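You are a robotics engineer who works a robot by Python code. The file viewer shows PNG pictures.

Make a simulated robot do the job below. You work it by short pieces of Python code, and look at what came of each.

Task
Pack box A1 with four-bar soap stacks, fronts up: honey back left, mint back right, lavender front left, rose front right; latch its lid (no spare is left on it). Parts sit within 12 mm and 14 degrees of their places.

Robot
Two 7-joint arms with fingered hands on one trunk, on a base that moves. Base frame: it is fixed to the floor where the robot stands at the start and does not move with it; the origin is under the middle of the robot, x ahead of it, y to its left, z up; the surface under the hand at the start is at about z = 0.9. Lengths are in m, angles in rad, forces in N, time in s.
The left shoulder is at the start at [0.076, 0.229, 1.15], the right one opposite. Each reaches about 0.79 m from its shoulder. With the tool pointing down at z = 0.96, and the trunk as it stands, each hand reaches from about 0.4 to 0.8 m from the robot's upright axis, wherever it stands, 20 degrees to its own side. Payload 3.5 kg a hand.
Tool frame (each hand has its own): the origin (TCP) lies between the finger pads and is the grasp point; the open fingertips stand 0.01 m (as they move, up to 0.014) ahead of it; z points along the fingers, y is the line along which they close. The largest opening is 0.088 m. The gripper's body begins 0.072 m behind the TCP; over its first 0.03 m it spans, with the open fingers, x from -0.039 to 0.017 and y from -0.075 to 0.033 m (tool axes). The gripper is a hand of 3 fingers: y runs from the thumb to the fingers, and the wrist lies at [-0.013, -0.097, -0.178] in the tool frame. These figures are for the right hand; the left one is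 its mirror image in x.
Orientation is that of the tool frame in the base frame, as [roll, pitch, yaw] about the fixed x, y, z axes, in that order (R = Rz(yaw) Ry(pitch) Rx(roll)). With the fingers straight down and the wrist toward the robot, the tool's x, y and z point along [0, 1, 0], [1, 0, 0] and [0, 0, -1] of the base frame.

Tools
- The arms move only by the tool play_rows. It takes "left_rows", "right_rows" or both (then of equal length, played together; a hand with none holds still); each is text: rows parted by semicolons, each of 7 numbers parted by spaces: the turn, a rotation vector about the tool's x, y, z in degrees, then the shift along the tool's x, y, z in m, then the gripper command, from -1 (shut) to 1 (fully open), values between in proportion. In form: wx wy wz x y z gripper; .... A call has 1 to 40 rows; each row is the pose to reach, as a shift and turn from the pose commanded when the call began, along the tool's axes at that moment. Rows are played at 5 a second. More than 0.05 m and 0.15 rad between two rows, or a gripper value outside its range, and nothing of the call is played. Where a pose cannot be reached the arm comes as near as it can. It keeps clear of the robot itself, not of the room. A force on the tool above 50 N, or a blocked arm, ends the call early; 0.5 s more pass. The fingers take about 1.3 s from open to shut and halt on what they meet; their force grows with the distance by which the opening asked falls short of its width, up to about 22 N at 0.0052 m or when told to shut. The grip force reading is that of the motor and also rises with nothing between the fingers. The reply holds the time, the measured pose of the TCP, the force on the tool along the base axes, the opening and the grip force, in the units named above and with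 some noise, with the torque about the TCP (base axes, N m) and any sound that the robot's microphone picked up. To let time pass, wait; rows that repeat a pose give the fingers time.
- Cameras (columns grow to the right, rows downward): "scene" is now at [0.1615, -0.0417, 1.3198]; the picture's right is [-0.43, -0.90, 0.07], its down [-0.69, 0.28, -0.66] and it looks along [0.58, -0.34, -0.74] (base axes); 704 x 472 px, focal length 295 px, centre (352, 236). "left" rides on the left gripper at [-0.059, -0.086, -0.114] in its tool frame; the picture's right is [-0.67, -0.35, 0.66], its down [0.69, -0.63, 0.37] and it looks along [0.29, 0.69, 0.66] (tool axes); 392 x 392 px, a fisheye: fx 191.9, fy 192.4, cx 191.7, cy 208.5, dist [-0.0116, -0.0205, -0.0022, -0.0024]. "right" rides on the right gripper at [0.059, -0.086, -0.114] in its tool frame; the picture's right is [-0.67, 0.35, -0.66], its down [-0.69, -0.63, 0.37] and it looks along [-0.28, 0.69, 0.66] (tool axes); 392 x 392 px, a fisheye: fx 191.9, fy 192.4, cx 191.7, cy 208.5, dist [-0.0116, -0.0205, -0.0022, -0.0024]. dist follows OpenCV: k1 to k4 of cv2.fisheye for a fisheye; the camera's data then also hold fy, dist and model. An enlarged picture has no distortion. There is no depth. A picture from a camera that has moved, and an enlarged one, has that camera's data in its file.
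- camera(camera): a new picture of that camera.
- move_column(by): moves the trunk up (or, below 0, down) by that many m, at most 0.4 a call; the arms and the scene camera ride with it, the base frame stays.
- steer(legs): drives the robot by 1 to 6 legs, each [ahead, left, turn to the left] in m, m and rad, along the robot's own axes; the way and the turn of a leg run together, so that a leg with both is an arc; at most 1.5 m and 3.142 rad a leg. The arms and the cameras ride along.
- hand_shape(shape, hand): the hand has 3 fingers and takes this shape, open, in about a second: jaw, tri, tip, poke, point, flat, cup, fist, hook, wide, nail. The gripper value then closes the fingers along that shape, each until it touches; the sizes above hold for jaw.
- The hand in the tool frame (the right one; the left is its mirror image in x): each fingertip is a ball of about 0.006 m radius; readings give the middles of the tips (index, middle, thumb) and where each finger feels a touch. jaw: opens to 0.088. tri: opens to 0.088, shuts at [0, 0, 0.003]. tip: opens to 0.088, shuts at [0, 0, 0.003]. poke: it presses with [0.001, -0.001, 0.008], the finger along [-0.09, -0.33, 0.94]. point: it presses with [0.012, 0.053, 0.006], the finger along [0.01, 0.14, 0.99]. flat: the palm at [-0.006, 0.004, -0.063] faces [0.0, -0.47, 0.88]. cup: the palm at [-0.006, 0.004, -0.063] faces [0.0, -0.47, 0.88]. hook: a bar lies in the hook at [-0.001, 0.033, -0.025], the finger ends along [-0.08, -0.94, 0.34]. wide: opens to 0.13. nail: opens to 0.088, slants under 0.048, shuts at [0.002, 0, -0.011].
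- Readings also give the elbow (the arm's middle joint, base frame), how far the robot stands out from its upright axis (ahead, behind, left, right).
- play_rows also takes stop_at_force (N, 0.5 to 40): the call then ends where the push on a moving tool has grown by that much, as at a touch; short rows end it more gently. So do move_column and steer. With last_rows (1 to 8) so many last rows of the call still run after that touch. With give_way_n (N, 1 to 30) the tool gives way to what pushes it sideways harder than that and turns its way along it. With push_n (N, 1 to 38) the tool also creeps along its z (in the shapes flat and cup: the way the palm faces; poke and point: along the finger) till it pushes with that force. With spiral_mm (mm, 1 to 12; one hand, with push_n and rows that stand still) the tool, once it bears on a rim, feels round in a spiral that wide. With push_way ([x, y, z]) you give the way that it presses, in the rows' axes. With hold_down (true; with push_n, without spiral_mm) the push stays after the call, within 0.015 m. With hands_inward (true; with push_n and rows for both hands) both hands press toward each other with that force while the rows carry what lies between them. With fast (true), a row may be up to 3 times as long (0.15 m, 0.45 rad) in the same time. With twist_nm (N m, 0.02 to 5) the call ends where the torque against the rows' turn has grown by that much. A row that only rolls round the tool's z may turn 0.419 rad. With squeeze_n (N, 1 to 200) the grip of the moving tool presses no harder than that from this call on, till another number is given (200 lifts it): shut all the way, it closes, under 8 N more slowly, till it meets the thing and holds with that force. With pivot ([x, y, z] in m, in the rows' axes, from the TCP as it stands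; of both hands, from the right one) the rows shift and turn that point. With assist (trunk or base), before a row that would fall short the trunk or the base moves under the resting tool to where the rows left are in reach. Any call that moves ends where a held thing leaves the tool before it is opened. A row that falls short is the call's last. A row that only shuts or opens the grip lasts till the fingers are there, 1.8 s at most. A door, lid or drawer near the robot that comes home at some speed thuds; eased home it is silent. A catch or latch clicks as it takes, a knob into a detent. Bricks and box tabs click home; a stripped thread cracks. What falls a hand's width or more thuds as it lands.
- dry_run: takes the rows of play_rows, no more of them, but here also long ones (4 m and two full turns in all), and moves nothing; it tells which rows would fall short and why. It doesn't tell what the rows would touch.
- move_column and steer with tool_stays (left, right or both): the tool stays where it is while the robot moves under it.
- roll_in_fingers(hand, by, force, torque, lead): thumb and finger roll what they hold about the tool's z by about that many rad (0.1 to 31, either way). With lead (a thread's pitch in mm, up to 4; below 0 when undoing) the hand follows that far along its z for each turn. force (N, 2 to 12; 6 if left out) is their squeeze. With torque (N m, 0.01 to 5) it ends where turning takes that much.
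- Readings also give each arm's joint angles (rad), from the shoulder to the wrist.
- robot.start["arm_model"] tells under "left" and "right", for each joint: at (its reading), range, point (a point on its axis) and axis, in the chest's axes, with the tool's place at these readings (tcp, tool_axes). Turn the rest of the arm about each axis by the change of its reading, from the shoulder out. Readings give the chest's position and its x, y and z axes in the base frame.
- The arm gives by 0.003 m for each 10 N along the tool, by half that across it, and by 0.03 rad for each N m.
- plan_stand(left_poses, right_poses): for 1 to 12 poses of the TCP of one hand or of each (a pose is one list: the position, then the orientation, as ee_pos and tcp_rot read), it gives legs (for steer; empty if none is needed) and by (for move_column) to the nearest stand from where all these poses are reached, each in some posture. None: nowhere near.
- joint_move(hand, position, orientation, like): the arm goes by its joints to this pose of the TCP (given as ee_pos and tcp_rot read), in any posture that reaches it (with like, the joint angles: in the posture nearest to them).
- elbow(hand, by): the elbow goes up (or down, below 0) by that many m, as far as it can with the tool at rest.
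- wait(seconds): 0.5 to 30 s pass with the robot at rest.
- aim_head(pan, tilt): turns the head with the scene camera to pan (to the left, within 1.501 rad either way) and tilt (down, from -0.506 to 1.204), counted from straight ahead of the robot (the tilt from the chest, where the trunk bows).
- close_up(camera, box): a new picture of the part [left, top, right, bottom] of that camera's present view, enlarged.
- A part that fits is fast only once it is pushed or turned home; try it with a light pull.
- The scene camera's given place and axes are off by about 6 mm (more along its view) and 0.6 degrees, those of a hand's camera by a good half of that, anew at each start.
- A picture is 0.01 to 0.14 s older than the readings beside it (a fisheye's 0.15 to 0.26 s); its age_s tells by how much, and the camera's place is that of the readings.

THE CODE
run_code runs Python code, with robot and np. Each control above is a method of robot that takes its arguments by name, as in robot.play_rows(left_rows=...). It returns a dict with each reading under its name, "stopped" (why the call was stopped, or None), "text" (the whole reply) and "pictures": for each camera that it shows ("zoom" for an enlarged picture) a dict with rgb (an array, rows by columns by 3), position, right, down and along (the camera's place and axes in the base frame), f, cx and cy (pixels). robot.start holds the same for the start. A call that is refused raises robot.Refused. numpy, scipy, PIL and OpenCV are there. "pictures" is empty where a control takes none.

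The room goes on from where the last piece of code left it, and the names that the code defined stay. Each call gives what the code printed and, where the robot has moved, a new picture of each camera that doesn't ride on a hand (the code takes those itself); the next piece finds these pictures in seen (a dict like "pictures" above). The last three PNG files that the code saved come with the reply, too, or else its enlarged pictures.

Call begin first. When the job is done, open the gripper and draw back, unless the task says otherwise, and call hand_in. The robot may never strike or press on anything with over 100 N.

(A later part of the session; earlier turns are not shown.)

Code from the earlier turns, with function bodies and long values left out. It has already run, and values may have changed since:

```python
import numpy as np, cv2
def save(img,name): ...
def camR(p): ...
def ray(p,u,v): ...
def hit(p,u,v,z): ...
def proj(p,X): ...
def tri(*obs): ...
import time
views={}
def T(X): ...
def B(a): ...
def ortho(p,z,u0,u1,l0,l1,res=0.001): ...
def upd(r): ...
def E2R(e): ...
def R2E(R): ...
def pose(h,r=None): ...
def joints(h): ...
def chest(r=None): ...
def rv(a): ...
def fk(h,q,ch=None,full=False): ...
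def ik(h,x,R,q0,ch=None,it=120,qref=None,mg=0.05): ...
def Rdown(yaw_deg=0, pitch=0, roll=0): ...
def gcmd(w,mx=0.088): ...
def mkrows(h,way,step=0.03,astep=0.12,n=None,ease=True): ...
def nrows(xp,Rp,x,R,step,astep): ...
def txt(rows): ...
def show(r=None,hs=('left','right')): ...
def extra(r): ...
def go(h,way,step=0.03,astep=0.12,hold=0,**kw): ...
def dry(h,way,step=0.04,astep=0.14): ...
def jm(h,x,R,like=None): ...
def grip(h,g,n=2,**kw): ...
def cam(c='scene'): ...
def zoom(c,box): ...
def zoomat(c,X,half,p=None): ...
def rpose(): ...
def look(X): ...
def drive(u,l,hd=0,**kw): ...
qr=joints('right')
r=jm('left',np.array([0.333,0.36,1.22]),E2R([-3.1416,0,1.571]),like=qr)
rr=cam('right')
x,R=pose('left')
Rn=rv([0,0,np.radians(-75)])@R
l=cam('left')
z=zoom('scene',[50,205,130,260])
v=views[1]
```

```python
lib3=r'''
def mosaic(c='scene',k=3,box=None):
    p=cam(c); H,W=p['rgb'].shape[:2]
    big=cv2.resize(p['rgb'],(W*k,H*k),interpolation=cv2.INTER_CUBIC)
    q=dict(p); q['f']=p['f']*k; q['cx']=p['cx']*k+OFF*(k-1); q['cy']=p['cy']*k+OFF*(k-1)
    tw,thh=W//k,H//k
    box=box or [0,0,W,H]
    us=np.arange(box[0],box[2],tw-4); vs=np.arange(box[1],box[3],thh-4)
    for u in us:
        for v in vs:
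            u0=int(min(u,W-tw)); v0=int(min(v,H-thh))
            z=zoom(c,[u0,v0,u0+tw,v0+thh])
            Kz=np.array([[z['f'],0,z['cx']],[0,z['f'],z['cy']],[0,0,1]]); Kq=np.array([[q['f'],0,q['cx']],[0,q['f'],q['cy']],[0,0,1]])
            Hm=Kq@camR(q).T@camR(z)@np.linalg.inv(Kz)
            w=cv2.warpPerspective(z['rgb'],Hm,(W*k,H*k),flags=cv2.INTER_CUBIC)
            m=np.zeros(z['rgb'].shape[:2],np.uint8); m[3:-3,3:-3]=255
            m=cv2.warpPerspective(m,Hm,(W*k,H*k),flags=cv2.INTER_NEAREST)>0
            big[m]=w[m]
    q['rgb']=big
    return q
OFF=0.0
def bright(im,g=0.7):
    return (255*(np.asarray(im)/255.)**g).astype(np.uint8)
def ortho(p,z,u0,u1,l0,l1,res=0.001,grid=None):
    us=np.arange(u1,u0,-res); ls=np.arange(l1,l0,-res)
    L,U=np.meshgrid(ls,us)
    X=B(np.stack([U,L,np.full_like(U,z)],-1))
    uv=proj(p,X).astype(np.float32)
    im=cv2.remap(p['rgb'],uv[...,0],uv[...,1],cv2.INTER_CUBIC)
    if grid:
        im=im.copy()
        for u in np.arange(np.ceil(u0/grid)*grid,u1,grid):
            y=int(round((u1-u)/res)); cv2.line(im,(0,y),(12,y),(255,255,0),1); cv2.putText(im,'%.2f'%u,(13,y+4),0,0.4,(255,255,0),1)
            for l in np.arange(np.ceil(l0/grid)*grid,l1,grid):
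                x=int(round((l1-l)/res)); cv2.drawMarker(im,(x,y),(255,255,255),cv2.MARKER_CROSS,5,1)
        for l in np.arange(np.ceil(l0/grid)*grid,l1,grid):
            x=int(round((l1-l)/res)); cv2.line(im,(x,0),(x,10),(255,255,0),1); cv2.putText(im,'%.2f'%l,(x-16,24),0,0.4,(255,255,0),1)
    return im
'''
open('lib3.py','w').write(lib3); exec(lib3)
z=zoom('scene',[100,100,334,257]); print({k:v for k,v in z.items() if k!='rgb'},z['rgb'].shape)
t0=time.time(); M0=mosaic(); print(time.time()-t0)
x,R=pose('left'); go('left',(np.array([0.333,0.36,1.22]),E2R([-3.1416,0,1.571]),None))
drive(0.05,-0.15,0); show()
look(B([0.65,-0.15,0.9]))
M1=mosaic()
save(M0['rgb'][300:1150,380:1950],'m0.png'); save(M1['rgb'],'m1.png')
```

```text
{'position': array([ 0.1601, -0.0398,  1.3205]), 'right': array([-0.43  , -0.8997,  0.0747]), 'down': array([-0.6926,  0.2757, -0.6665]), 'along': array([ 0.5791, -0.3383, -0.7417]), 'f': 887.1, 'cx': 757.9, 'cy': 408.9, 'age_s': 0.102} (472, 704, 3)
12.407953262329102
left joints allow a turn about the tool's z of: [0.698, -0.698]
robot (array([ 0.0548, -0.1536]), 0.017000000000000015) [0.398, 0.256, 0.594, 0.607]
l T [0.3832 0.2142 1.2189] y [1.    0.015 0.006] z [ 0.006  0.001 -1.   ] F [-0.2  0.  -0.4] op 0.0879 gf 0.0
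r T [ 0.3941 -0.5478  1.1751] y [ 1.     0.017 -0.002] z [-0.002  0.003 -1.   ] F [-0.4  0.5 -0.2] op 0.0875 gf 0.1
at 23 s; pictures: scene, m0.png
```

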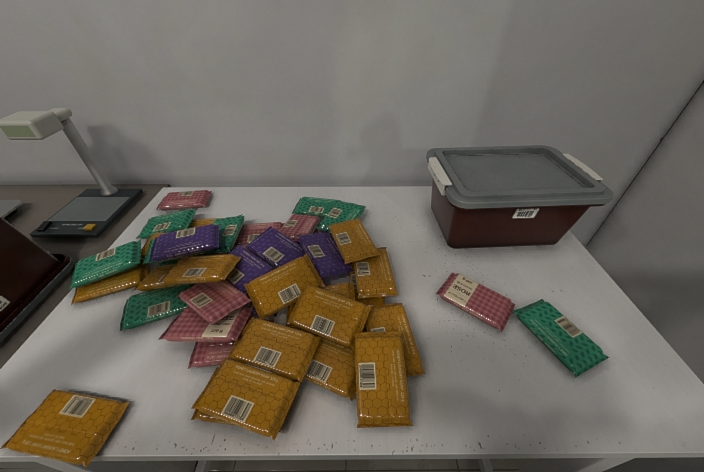

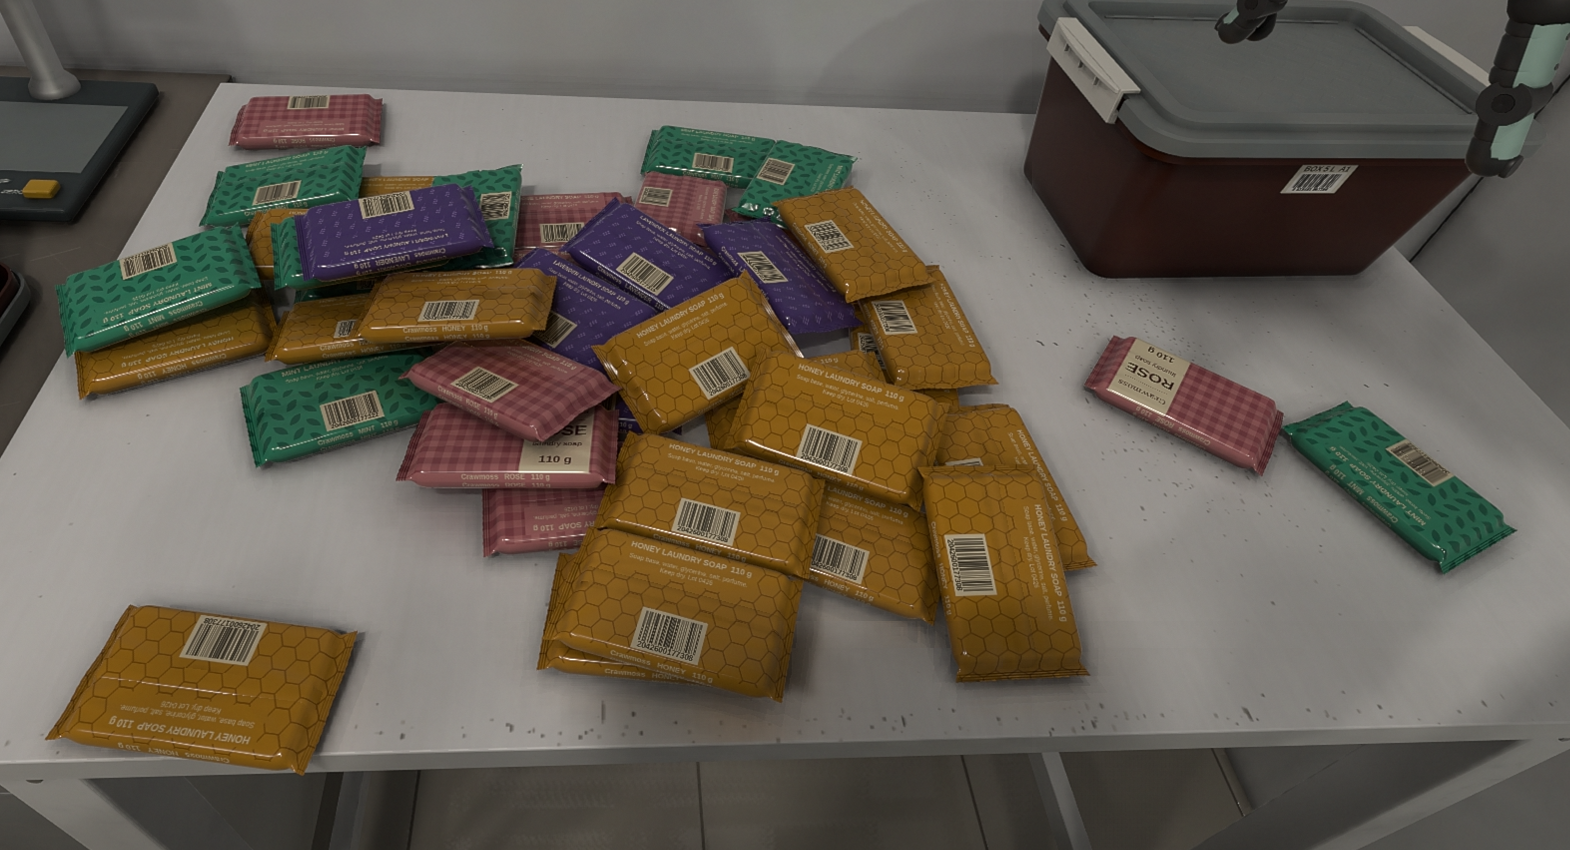

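```python
save(bright(M1['rgb'][540:1400,0:1400]),'m1.png')
z1=zoom('scene',[410,130,630,260]); save(bright(z1['rgb']),'z1.png')
z2=zoom('scene',[410,140,500,210]); save(bright(z2['rgb']),'z2.png')
```

```text
at 23 s; pictures: m1.png, z1.png, z2.png
```

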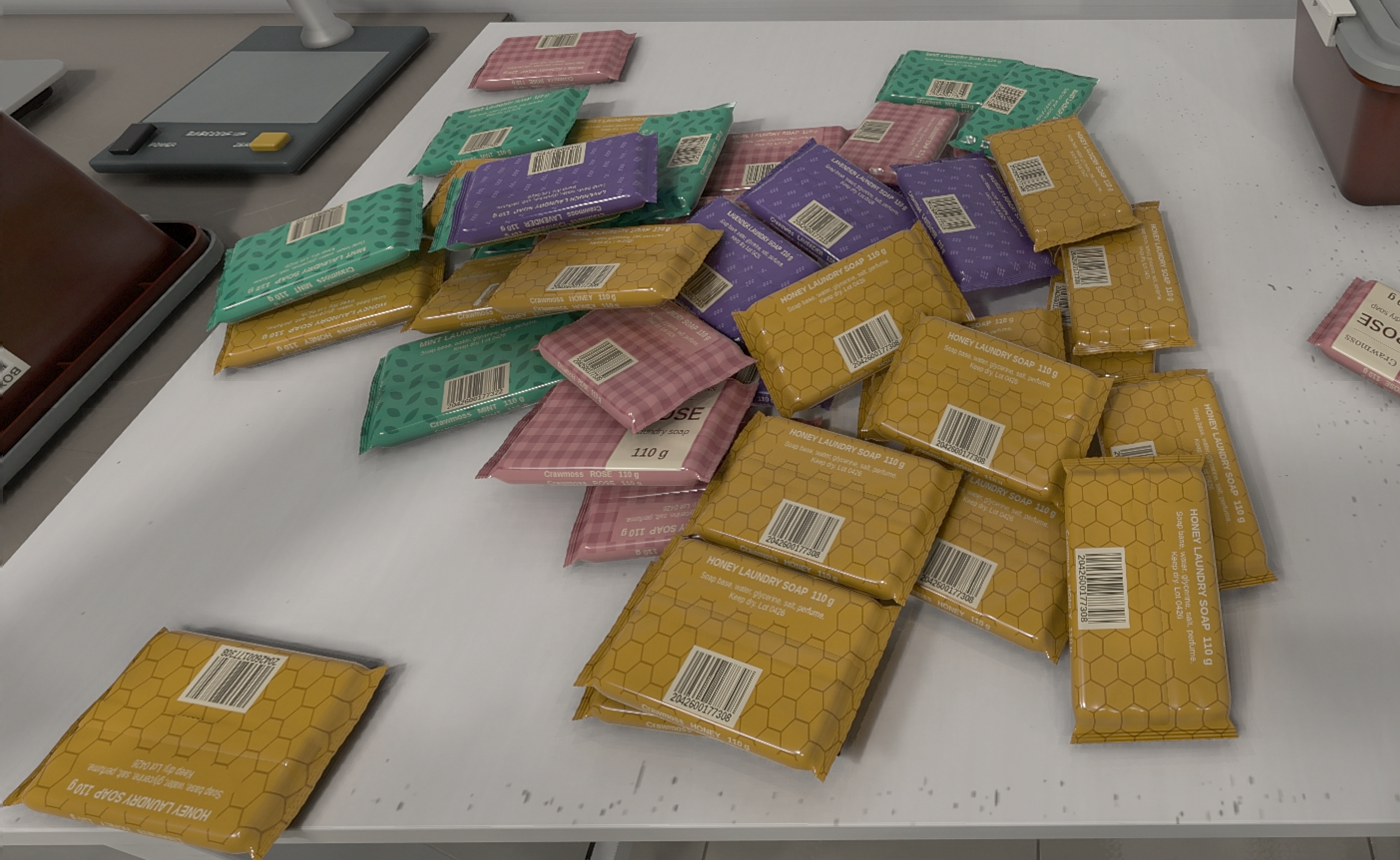

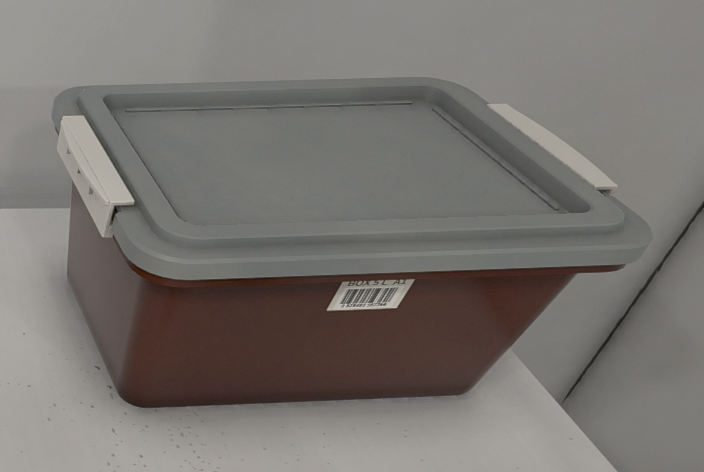

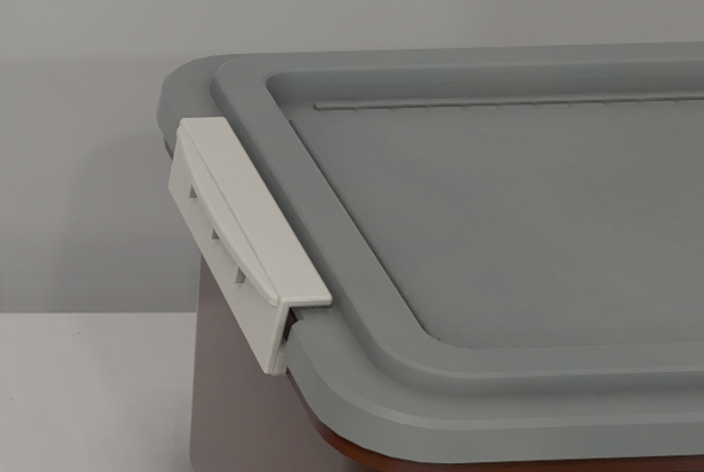

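```python
V=[M0,M1]
r=upd(robot.move_column(by=0.2)); extra(r); print(chest(), r['trunk travel left (down, up)'], r['stands out']); show()
look(B([0.6,-0.15,0.9])); V.append(mosaic())
look(B([0.5,0.25,0.9])); V.append(mosaic())
drive(0.06,0.15,0)
look(B([0.55,0.1,0.9])); V.append(mosaic())
look(B([0.7,-0.3,0.9])); V.append(mosaic())
import pickle; pickle.dump(V,open('V.pkl','wb'))
for v in V: print(T(v['position']))
look(B([0.55,0.1,0.9]))
```

```text
(array([-0.0319, -0.1505,  1.3242]), array([[ 0.9283,  0.3718,  0.0094],
       [-0.3718,  0.9283, -0.0039],
       [-0.0101,  0.0001,  0.9999]])) [-0.4, 0.054] [0.398, 0.256, 0.588, 0.602]
l T [0.3828 0.2158 1.4188] y [1.    0.018 0.007] z [ 0.007  0.001 -1.   ] F [ 0.9  0.1 -0.8] op 0.0879 gf 0.1
r T [ 0.3949 -0.5489  1.375 ] y [ 1.     0.015 -0.001] z [-0.001  0.003 -1.   ] F [ 0.5  0.  -0.1] op 0.0875 gf 0.0
robot (array([0.0644, 0.1581]), 0.0) [0.397, 0.252, 0.591, 0.6]
[0.163  0.0254 1.3205]
[ 0.2307 -0.1496  1.3301]
[ 0.131  -0.151   1.5262]
[ 0.1123 -0.0954  1.5301]
[0.1331 0.1491 1.5223]
[0.1291 0.1063 1.542 ]
at 36 s; pictures: scene, 145_zoom.png, 146_zoom.png, 147_zoom.png
```

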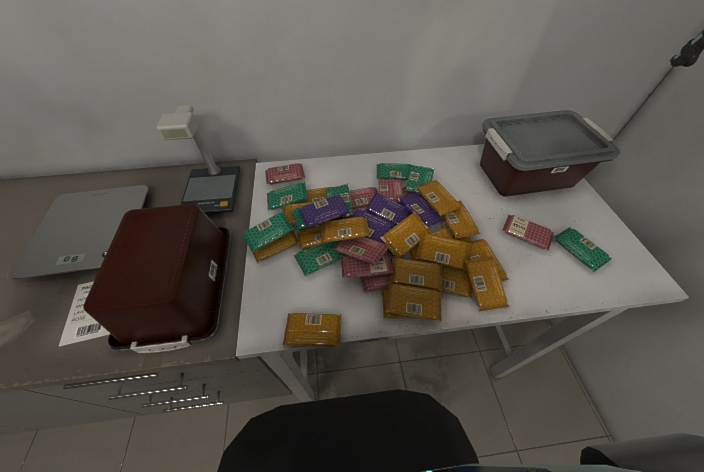

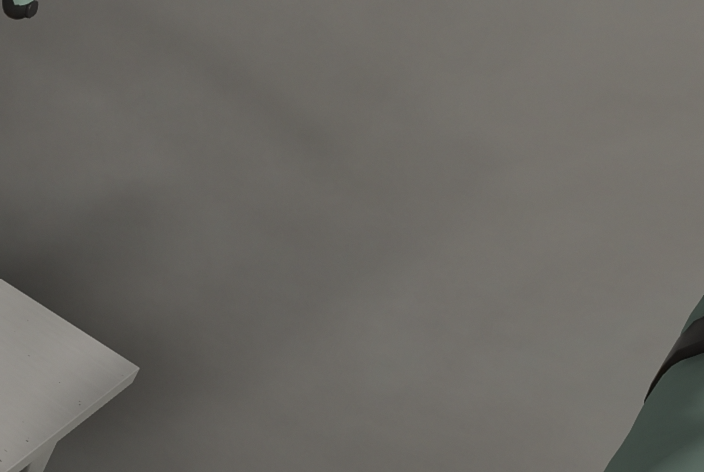

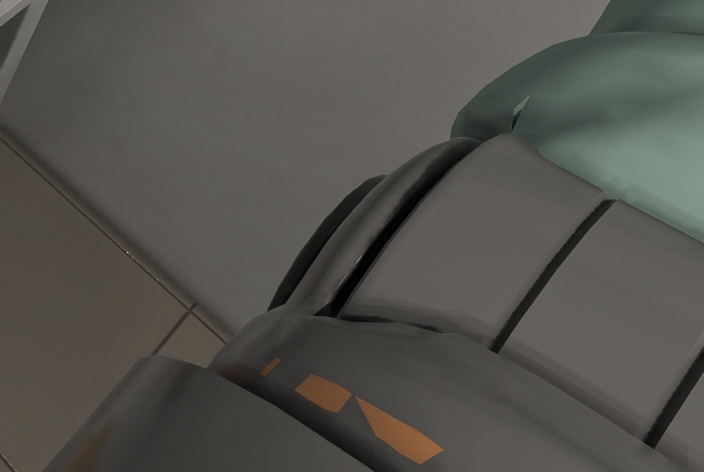

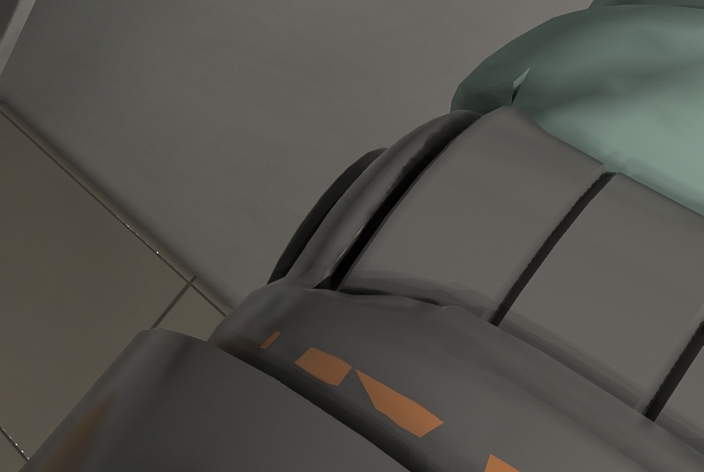

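```python
z=zoom('scene',[30,270,150,355]); save(bright(z['rgb']),'z1.png')
z=zoom('scene',[110,310,215,375]); save(bright(z['rgb']),'z2.png')
z=zoom('scene',[470,100,630,205]); save(bright(z['rgb']),'z3.png')
```

```text
at 36 s; pictures: z1.png, z2.png, z3.png
```

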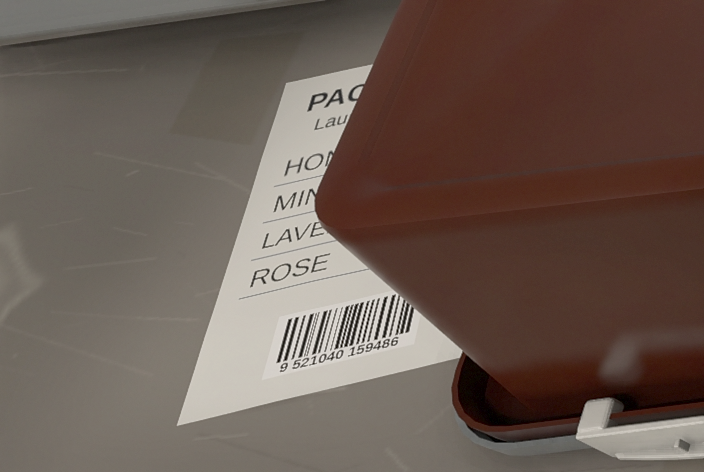

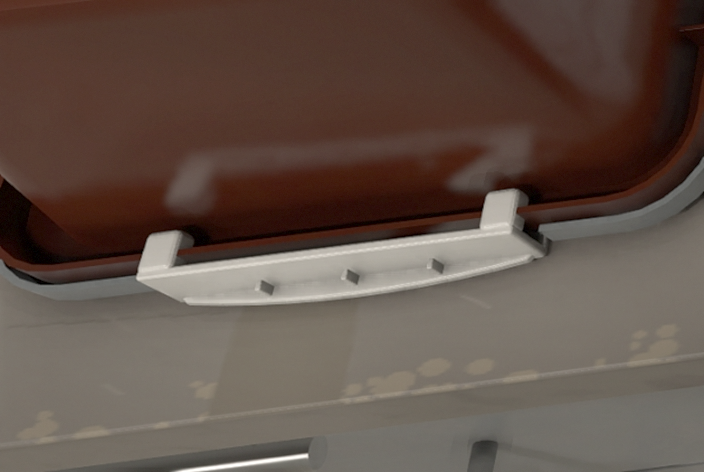

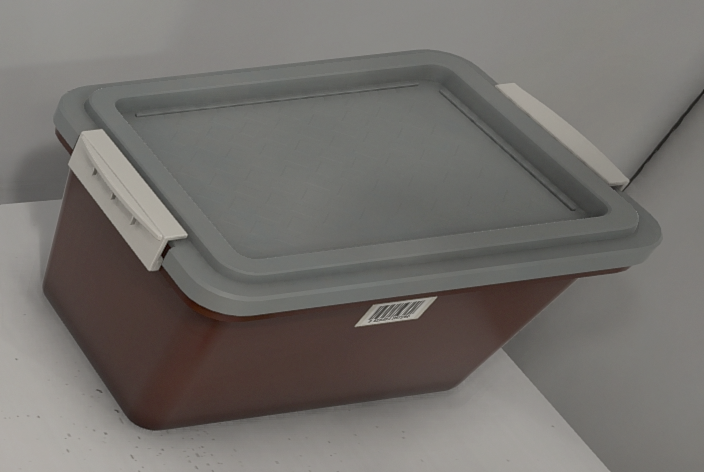

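```python
from scipy.optimize import least_squares
sift=cv2.SIFT_create(nfeatures=12000,contrastThreshold=0.015)
def feats(p):
    g=cv2.cvtColor(bright(p['rgb']),cv2.COLOR_RGB2GRAY)
    k,d=sift.detectAndCompute(g,None)
    return np.array([a.pt for a in k])+0.5,d
FE=[feats(v) for v in V]
def rays(p,uv):
    d=np.c_[(uv[:,0]-p['cx'])/p['f'],(uv[:,1]-p['cy'])/p['f'],np.ones(len(uv))]
    d=d@camR(p).T; return d/np.linalg.norm(d,axis=1,keepdims=True)
bf=cv2.BFMatcher()
PAIRS={}
for i in range(len(V)):
    for j in range(i+1,len(V)):
        m=bf.knnMatch(FE[i][1],FE[j][1],k=2)
        m=[a for a,b in m if a.distance<0.75*b.distance]
        a=FE[i][0][[x.queryIdx for x in m]]; b=FE[j][0][[x.trainIdx for x in m]]
        da=rays(V[i],a); db=rays(V[j],b)
        Xa=V[i]['position']+da*((0.93-V[i]['position'][2])/da[:,2:3]); Xb=V[j]['position']+db*((0.93-V[j]['position'][2])/db[:,2:3])
        ok=(np.linalg.norm(Xa-Xb,axis=1)<0.12)&(T(Xa)[:,0]>0.3)&(T(Xa)[:,0]<1.2)
        a,b=a[ok],b[ok]
        if len(a)<20: print(i,j,len(a)); continue
        F,mask=cv2.findFundamentalMat(a,b,cv2.FM_RANSAC,1.2,0.999)
        mask=mask.ravel()>0
        PAIRS[i,j]=(a[mask],b[mask]); print(i,j,len(m),len(a),mask.sum())
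def adj(p,x):
    q=dict(p); R=camR(p); q['position']=p['position']+R@x[:3]; R=R@rv(x[3:6])
    q['right'],q['down'],q['along']=R[:,0],R[:,1],R[:,2]; return q
def resid(x,w=1):
    Q=[adj(adj(v,x[:6]),x[6+6*i:12+6*i]) for i,v in enumerate(V)]
    out=[]
    for (i,j),(a,b) in PAIRS.items():
        da=rays(Q[i],a); db=rays(Q[j],b); t=Q[j]['position']-Q[i]['position']; t=t/np.linalg.norm(t)
        n1=np.cross(t,da); n2=np.cross(t,db)
        e=np.einsum('ij,ij->i',n1,db)/np.sqrt((n1**2).sum(1)+(n2**2).sum(1))
        out.append(e*885/0.7*min(1,np.sqrt(60/len(a))))
    out.append(x[:6]/np.array([.006,.006,.009,.01,.01,.01]))
    out.append((x[6:].reshape(-1,6)/np.array([.0005]*3+[.0007]*3)).ravel())
    return np.concatenate(out)
x0=np.zeros(6+6*len(V)); print(np.median(np.abs(resid(x0))))
s=least_squares(resid,x0,loss='soft_l1',x_scale=0.001); print(np.median(np.abs(s.fun)))
print(s.x.reshape(-1,6)); print(np.sqrt(np.diag(np.linalg.inv(s.jac.T@s.jac)))[:6])
```

```text
0 1 650 372 222
0 2 667 401 267
0 3 625 416 249
0 4 699 474 313
0 5 784 562 332
1 2 1016 758 519
1 3 758 525 389
1 4 488 226 131
1 5 455 231 98
2 3 1198 1025 848
2 4 472 226 149
2 5 482 274 181
3 4 506 241 162
3 5 583 298 193
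4 5 1328 1151 967
1.0784239565975113
0.06336464292846081
[[-0.0016 -0.0053  0.0132  0.0062 -0.0013  0.0055]
 [-0.0001 -0.0001  0.0003 -0.0001 -0.0001 -0.0002]
 [ 0.0001 -0.0002 -0.0002 -0.0002  0.0001  0.0003]
 [-0.0001  0.0001  0.      0.0001 -0.      0.    ]
 [ 0.     -0.0001 -0.0002  0.0002 -0.0001  0.    ]
 [-0.      0.0001 -0.      0.0001  0.0001 -0.    ]
 [ 0.0001  0.0002  0.0001  0.      0.     -0.0001]]
[0.0007 0.0023 0.0023 0.0011 0.0015 0.0017]
at 36 s; pictures: none, as the robot has not moved
```

```python
CAL={'scene':s.x[:6].copy(),'left':np.zeros(6),'right':np.zeros(6)}
Vraw=V
VC=[adj(adj(v,s.x[:6]),s.x[6+6*i:12+6*i]) for i,v in enumerate(V)]
lib4=r'''
def adj(p,x):
    q=dict(p); R=camR(p); q['position']=p['position']+R@x[:3]; R=R@rv(x[3:6])
    q['right'],q['down'],q['along']=R[:,0],R[:,1],R[:,2]; return q
def cam(c='scene'):
    p=robot.camera(camera=c)['pictures'][c]; q=adj(p,CAL[c]); q['raw']={k:v for k,v in p.items() if k!='rgb'}; return q
def zoom(c,box):
    p=robot.close_up(camera=c,box=[int(round(v)) for v in box])['pictures']['zoom']
    if c=='scene': q=adj(p,CAL[c])
    else:
        b=robot.camera(camera=c)['pictures'][c]; b2=adj(b,CAL[c]); D=camR(b2)@camR(b).T
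        q=dict(p); q['position']=p['position']+b2['position']-b['position']
        for k in ('right','down','along'): q[k]=D@p[k]
    q['raw']={k:v for k,v in p.items() if k!='rgb'}
    return q
def samp(p,X,img=None):
    uv=(proj(p,X)-0.5).astype(np.float32)
    return cv2.remap(p['rgb'] if img is None else img,uv[...,0],uv[...,1],cv2.INTER_LINEAR)
def sweep(Vs,u0,u1,l0,l1,z0,z1,res=0.001,dz=0.001,win=9,pairs=None):
    us=np.arange(u1,u0,-res); ls=np.arange(l1,l0,-res); L,U=np.meshgrid(ls,us)
    G=[cv2.GaussianBlur(bright(v['rgb']).astype(np.float32),(0,0),0.8) for v in Vs]
    zs=np.arange(z0,z1,dz); S=[]
    pairs=pairs or [(i,j) for i in range(len(Vs)) for j in range(i+1,len(Vs)) if np.linalg.norm(Vs[i]['position']-Vs[j]['position'])>0.08]
    bl=lambda a:cv2.GaussianBlur(a,(0,0),win/3.5)
    for z in zs:
        X=B(np.stack([U,L,np.full_like(U,z)],-1))
        I=[samp(v,X,g) for v,g in zip(Vs,G)]
        Y=[a.mean(2) for a in I]; Y=[a-cv2.GaussianBlur(a,(0,0),3) for a in Y]
        Cn=[a/(a.sum(2,keepdims=True)+20) for a in I]
        Q=[bl(a*a)+1.5 for a in Y]
        sc=[bl(Y[i]*Y[j])/np.sqrt(Q[i]*Q[j])-3*bl(np.abs(Cn[i]-Cn[j]).sum(2)) for i,j in pairs]
        sc=np.sort(np.stack(sc),0); S.append(sc[len(sc)//3:].mean(0))
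    S=np.stack(S); S2=np.stack([cv2.GaussianBlur(a,(0,0),1.5) for a in S])
    k=S2.argmax(0); Hh=zs[k]; cf=S2.max(0)
    return dict(H=Hh,cf=cf,U=U,L=L,u1=u1,l1=l1,res=res,u0=u0,l0=l0)
def gridon(im,u0,u1,l0,l1,res,grid=0.05):
    im=np.ascontiguousarray(im).copy()
    for u in np.arange(np.ceil(u0/grid)*grid,u1,grid):
        y=int(round((u1-u)/res)); cv2.putText(im,'%.2f'%u,(2,y+4),0,0.4,(255,255,0),1)
        for l in np.arange(np.ceil(l0/grid)*grid,l1,grid):
            x=int(round((l1-l)/res)); cv2.drawMarker(im,(x,y),(255,255,255),cv2.MARKER_CROSS,5,1)
    for l in np.arange(np.ceil(l0/grid)*grid,l1,grid):
        x=int(round((l1-l)/res)); cv2.putText(im,'%.2f'%l,(x-16,12),0,0.4,(255,255,0),1)
    return im
def hview(D,p,z0=0.89,z1=1.0,k=2,thr=0.3):
    Hh=D['H']; col=cv2.applyColorMap(np.clip((Hh-z0)/(z1-z0)*255,0,255).astype(np.uint8),cv2.COLORMAP_TURBO)[...,::-1].copy()
    col[D['cf']<thr]=0
    Hs=cv2.medianBlur(np.where(D['cf']<thr,ZT,Hh).astype(np.float32),5)
    up=lambda a:cv2.resize(a.astype(np.float32),None,fx=k,fy=k,interpolation=cv2.INTER_LINEAR)
    im=bright(samp(p,B(np.stack([up(D['U']),up(D['L']),up(Hs)],-1))))
    col=cv2.resize(col,None,fx=k,fy=k,interpolation=cv2.INTER_NEAREST)
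    a=(D['u0'],D['u1'],D['l0'],D['l1'],D['res']/k)
    return gridon(im,*a),gridon(col,*a)
ZT=globals().get('ZT',0.9)
'''
open('lib4.py','w').write(lib4); exec(lib4)
pts=[]
for (i,j),(a,b) in PAIRS.items():
    if np.linalg.norm(VC[i]['position']-VC[j]['position'])<0.15: continue
    for k in range(len(a)):
        X,e=tri((VC[i],*a[k]),(VC[j],*b[k]))
        if max(e)<0.0006: pts.append(T(X))
pts=np.array(pts); sel=pts[(pts[:,2]<0.91)&(pts[:,2]>0.88)&(pts[:,1]<0.35)]
print(len(sel),np.percentile(sel[:,2],[10,25,50,75,90]))
t0=time.time(); D0=sweep([VC[0],VC[1],VC[2],VC[4]],0.3,0.92,-0.3,0.4,0.89,1.02); print(time.time()-t0)
a,b=hview(D0,VC[4]); save(a,'a.png'); save(b,'b.png')
```

```text
183 [0.8993 0.9001 0.9018 0.9072 0.9092]
89.02486228942871
at 36 s; pictures: a.png, b.png
```

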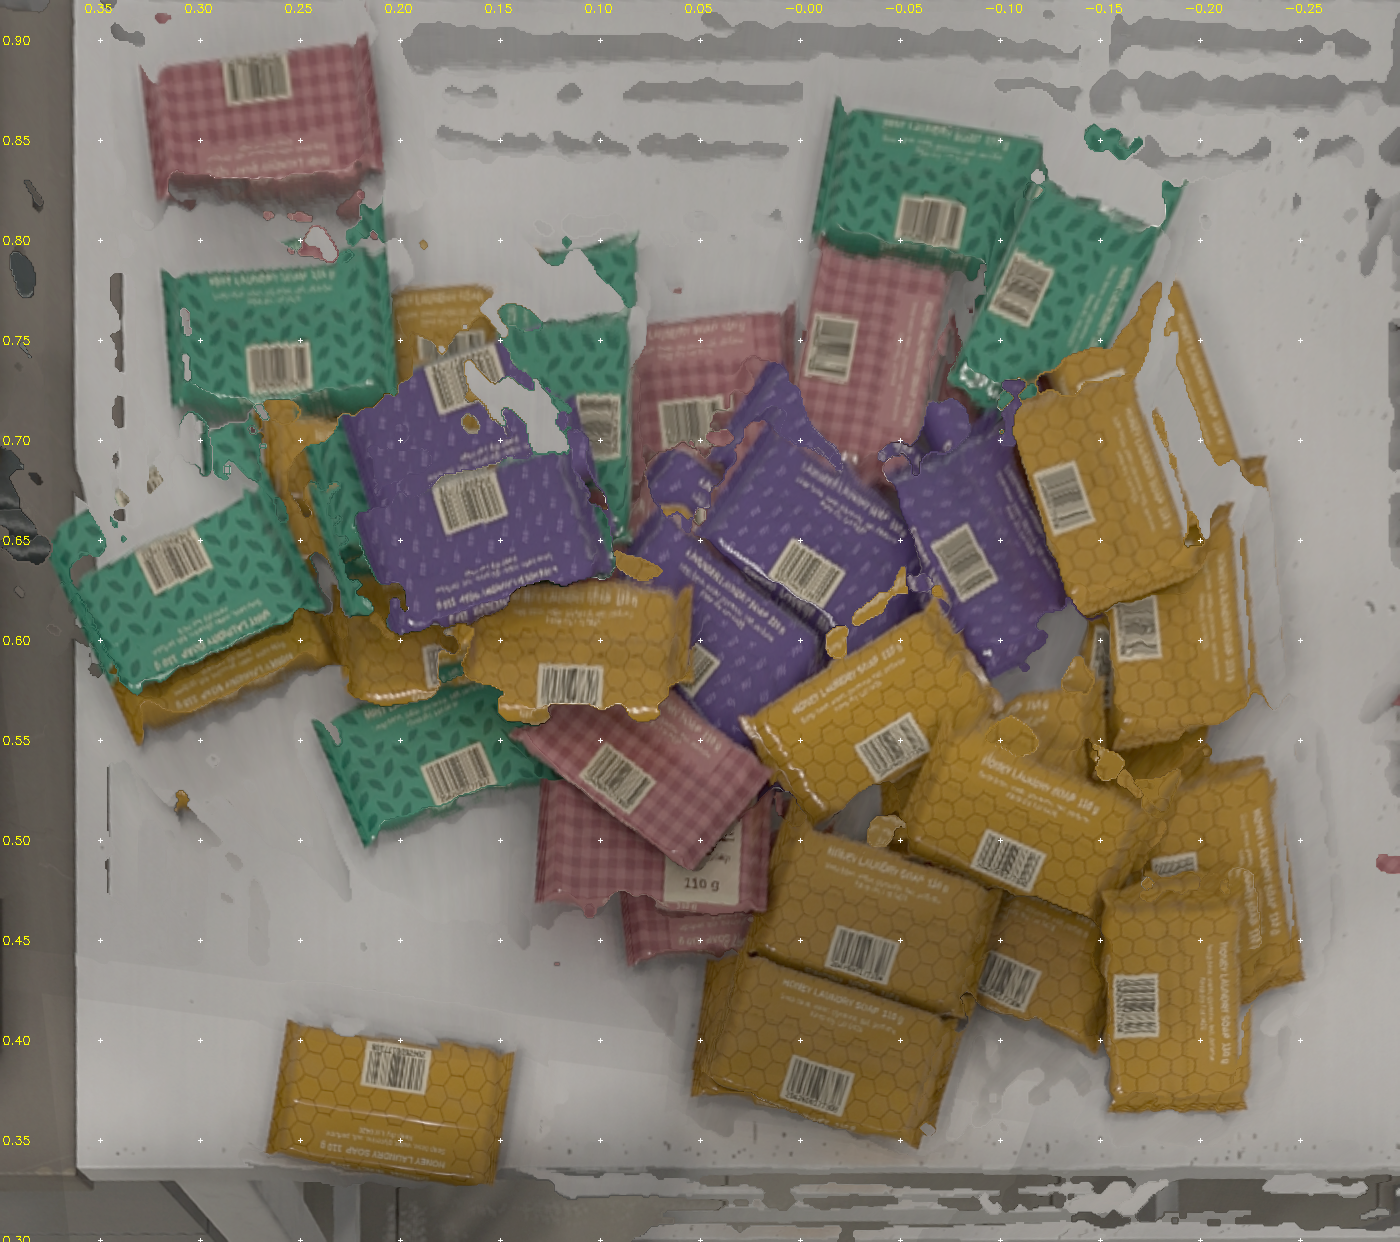

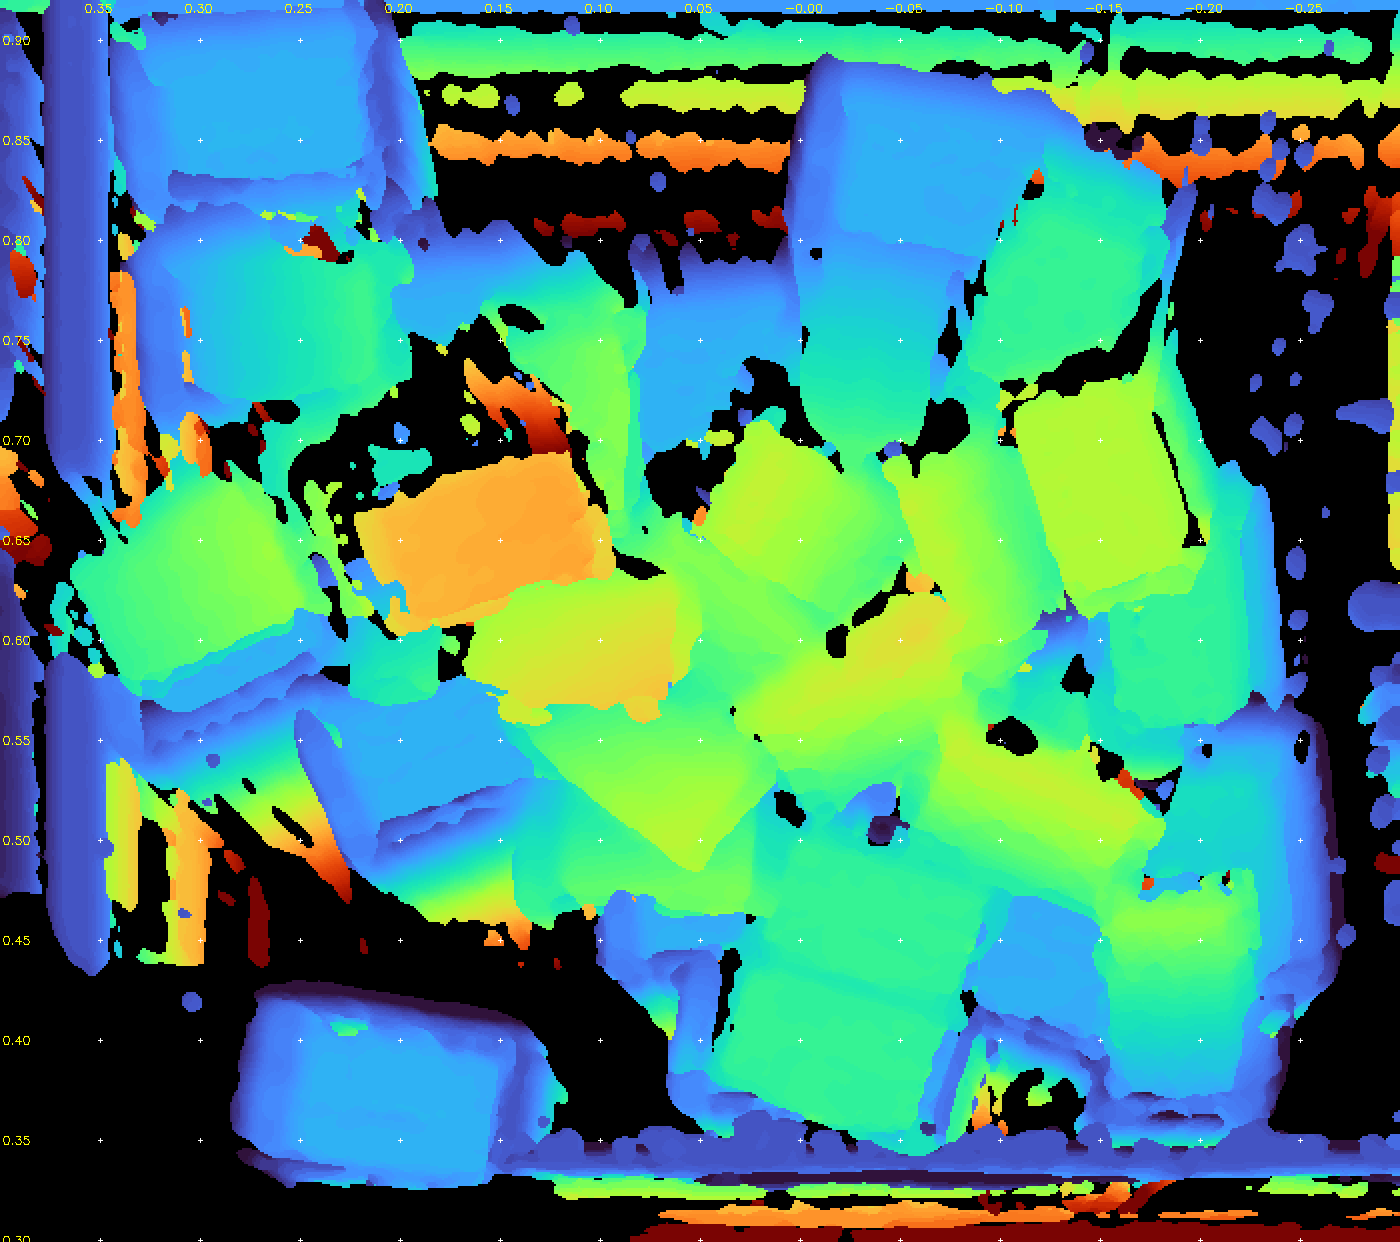

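```python
drive(0.075,-0.25,0)
BC=B([0.78,-0.47,0.98])
look(BC); p=cam(); 
zA=zoomat('scene',BC,80,p)
zA_l=zoomat('scene',B([0.78,-0.33,1.02]),50,p); zA_r=zoomat('scene',B([0.78,-0.61,1.02]),50,p)
r=upd(robot.move_column(by=-0.2)); extra(r); print(T(chest()[0]),r['stands out'])
look(BC); p=cam()
zB=zoomat('scene',BC,105,p)
zB_l=zoomat('scene',B([0.78,-0.33,1.02]),55,p); zB_r=zoomat('scene',B([0.78,-0.61,1.02]),55,p)
def up(p,k=2):
    return cv2.resize(bright(p['rgb']),None,fx=k,fy=k,interpolation=cv2.INTER_CUBIC)
save(up(zA),'a.png'); save(up(zB),'b.png')
save(np.vstack([np.hstack([bright(zA_l['rgb']),bright(zA_r['rgb'])]),np.hstack([bright(zB_l['rgb']),bright(zB_r['rgb'])])]),'c.png')
```

```text
robot (array([ 0.0735, -0.2486]), 0.0030000000000000027) [0.398, 0.253, 0.586, 0.604]
[ 0.094  -0.2471  1.1194] [0.396, 0.253, 0.596, 0.606]
at 45 s; pictures: scene, a.png, b.png, c.png
```

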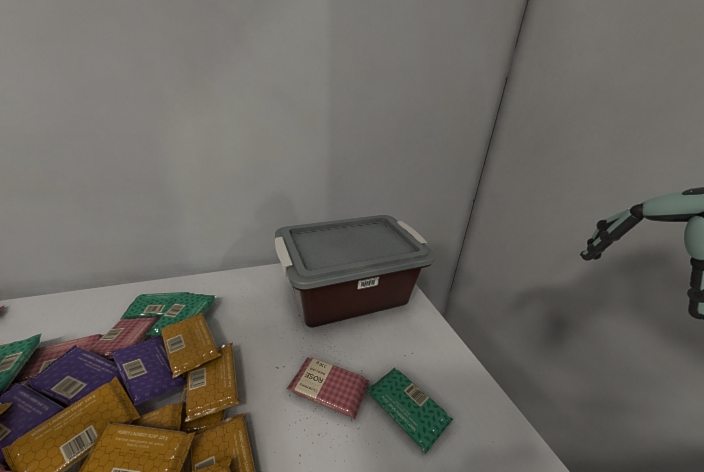

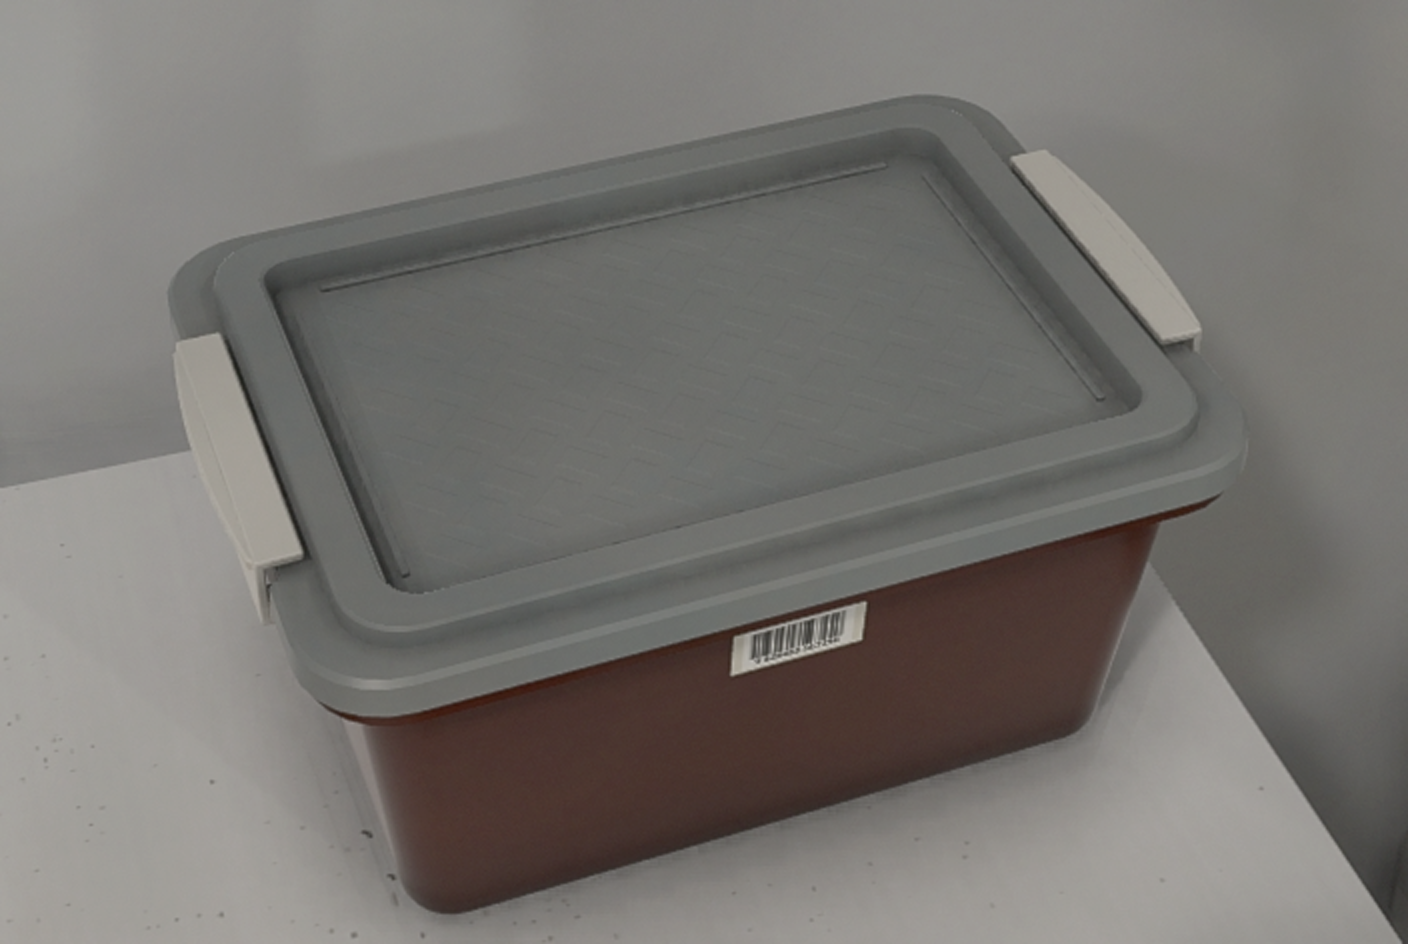

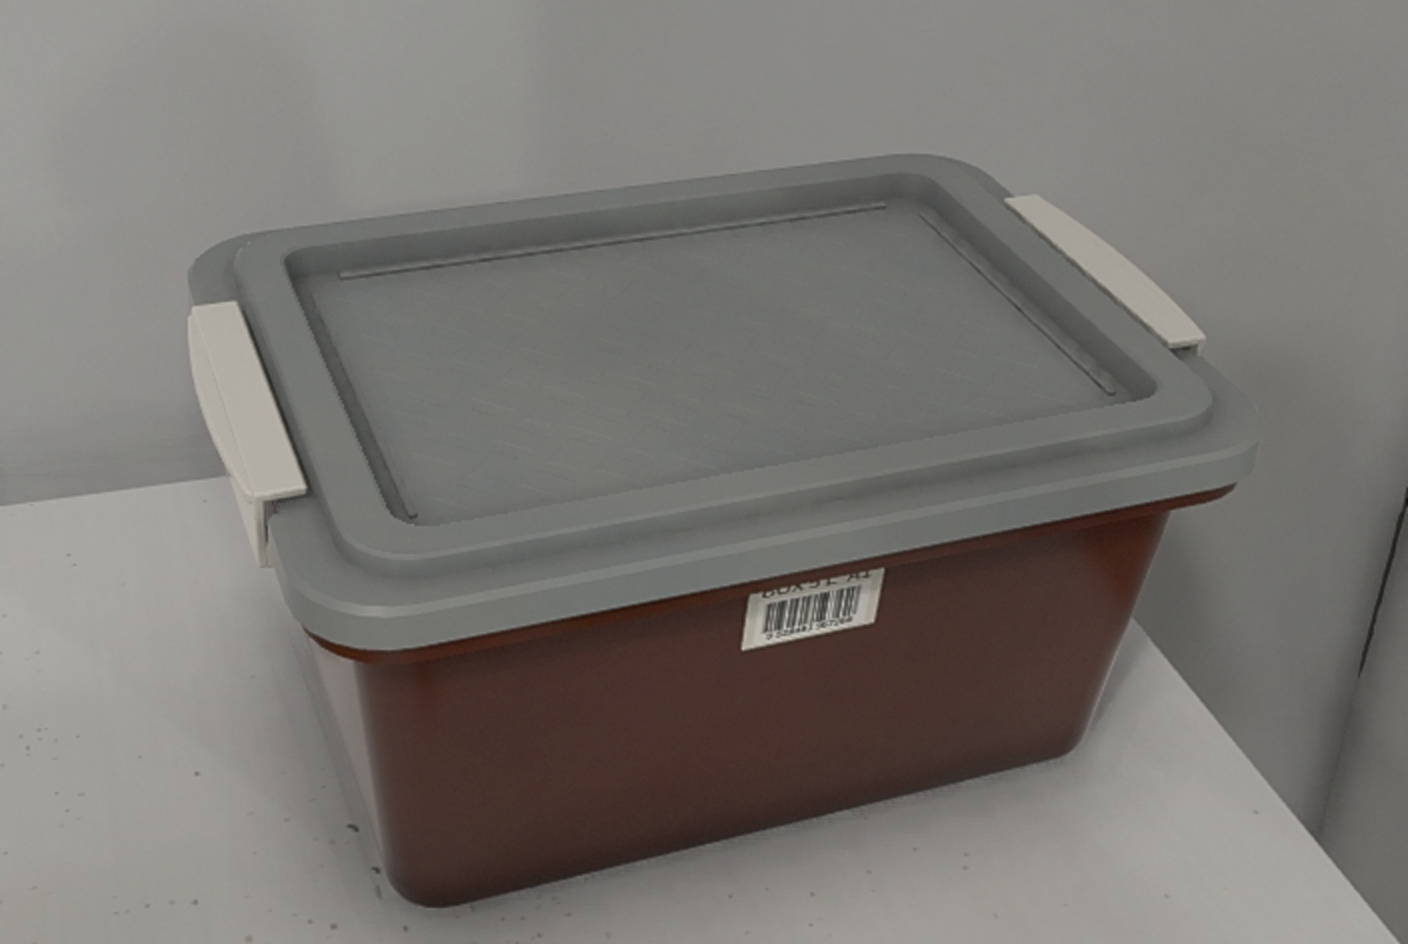

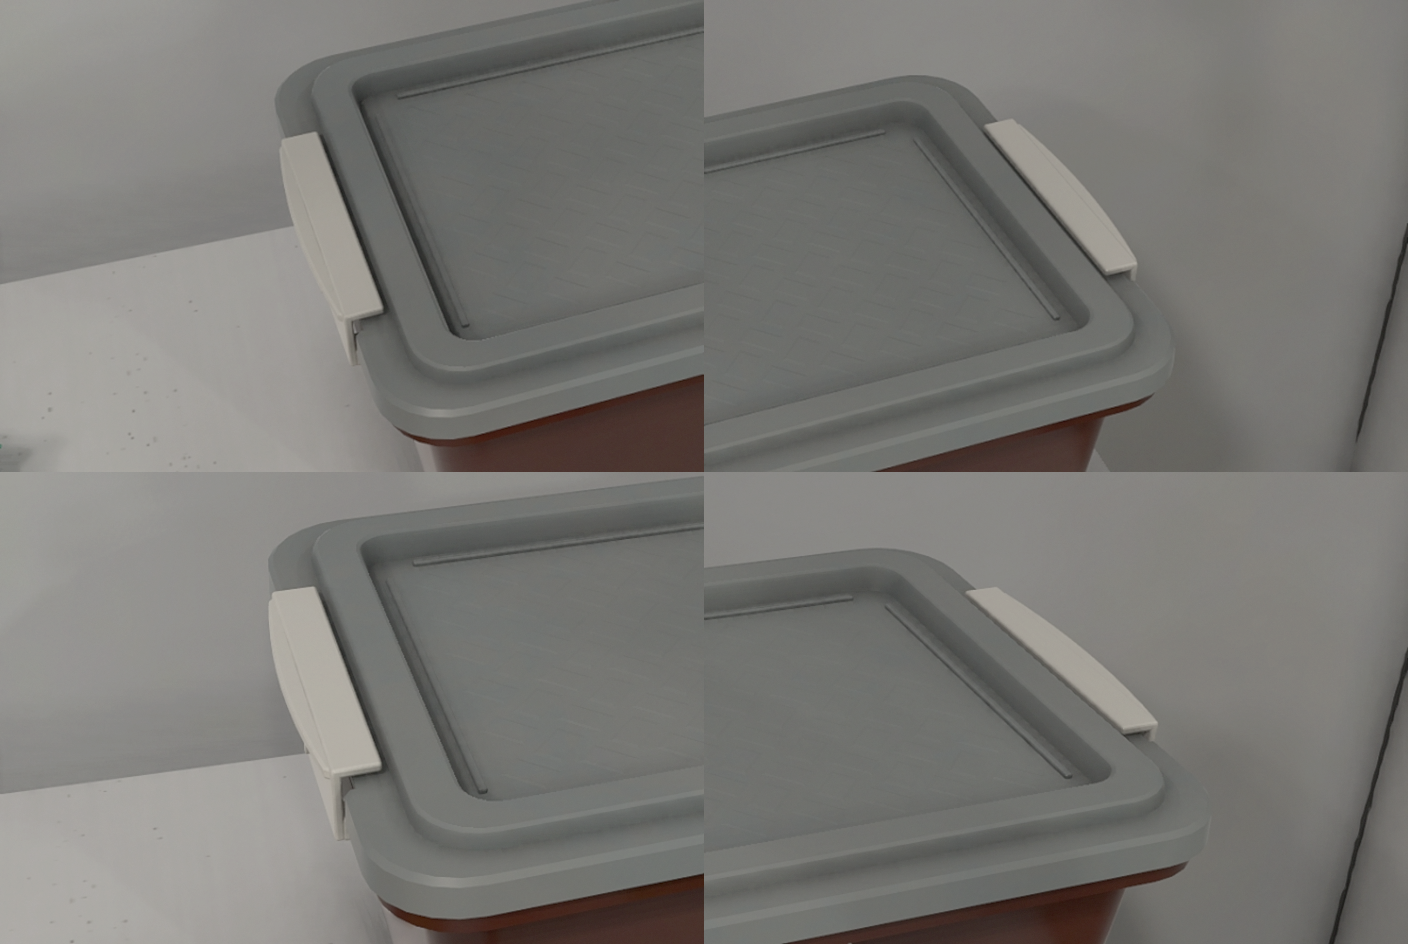

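```python
P={'Lnear_in':((302,553),(305,486)),'Lnear_out':((256,564),(256,496)),'Lfar_in':((219,333),(236,300)),'Lfar_out':((178,340),(193,306)),
'Lnear_bot':((263,623),(262,567)),
'Rnear_in':((1163,339),(1171,342)),'Rnear_out':((1201,329),(1205,337)),'Rfar_in':((1011,157),(1005,199)),'Rfar_out':((1045,150),(1037,194)),
'rib_bl':((322,290),(340,274)),'rib_br':((887,165),(885,204)),'rib_rn':((1103,398),(1113,391)),'rib_ln':((407,573),(414,514)),
'lab_bl':((731,676),(741,650)),'lab_br':((862,640),(874,623)),'speck':((367,833),(353,828))}
Q={}
for k,(a,b) in P.items():
    X,e=tri((zA,a[0]/2,a[1]/2),(zB,b[0]/2,b[1]/2)); Q[k]=T(X); print(k,T(X),e)
def orth2(p,z,u0,u1,l0,l1,res,grid=0.02):
    us=np.arange(u1,u0,-res); ls=np.arange(l1,l0,-res); L,U=np.meshgrid(ls,us)
    im=bright(samp(p,B(np.stack([U,L,np.full_like(U,z)],-1))))
    return gridon(im,u0,u1,l0,l1,res,grid) if grid else im
```

```text
Lnear_in [ 0.7118 -0.331   1.0433] [0.0001, 0.0001]
Lnear_out [ 0.7141 -0.3182  1.0406] [0.0, 0.0]
Lfar_in [ 0.8175 -0.325   1.0442] [0.0, 0.0]
Lfar_out [ 0.8211 -0.3124  1.0417] [0.0002, 0.0002]
Lnear_bot [ 0.7162 -0.3183  1.0157] [0.0003, 0.0003]
Rnear_in [ 0.726  -0.6032  1.0437] [0.0002, 0.0002]
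Rnear_out [ 0.7296 -0.6181  1.0416] [0.0001, 0.0001]
Rfar_in [ 0.8345 -0.5984  1.0426] [0.0, 0.0]
Rfar_out [ 0.8326 -0.61    1.0443] [0.0, 0.0]
rib_bl [ 0.8357 -0.3603  1.0397] [0.0003, 0.0003]
rib_br [ 0.8516 -0.5597  1.0364] [0.0003, 0.0003]
rib_rn [ 0.7141 -0.5778  1.0361] [0.0003, 0.0003]
rib_ln [ 0.7038 -0.3587  1.0349] [0.0, 0.0]
lab_bl [ 0.683  -0.4485  0.9861] [0.0001, 0.0001]
lab_br [ 0.6862 -0.4913  0.985 ] [0.0, 0.0]
speck [ 0.7354 -0.3427  0.8961] [0.0, 0.0]
at 45 s; pictures: none, as the robot has not moved
```

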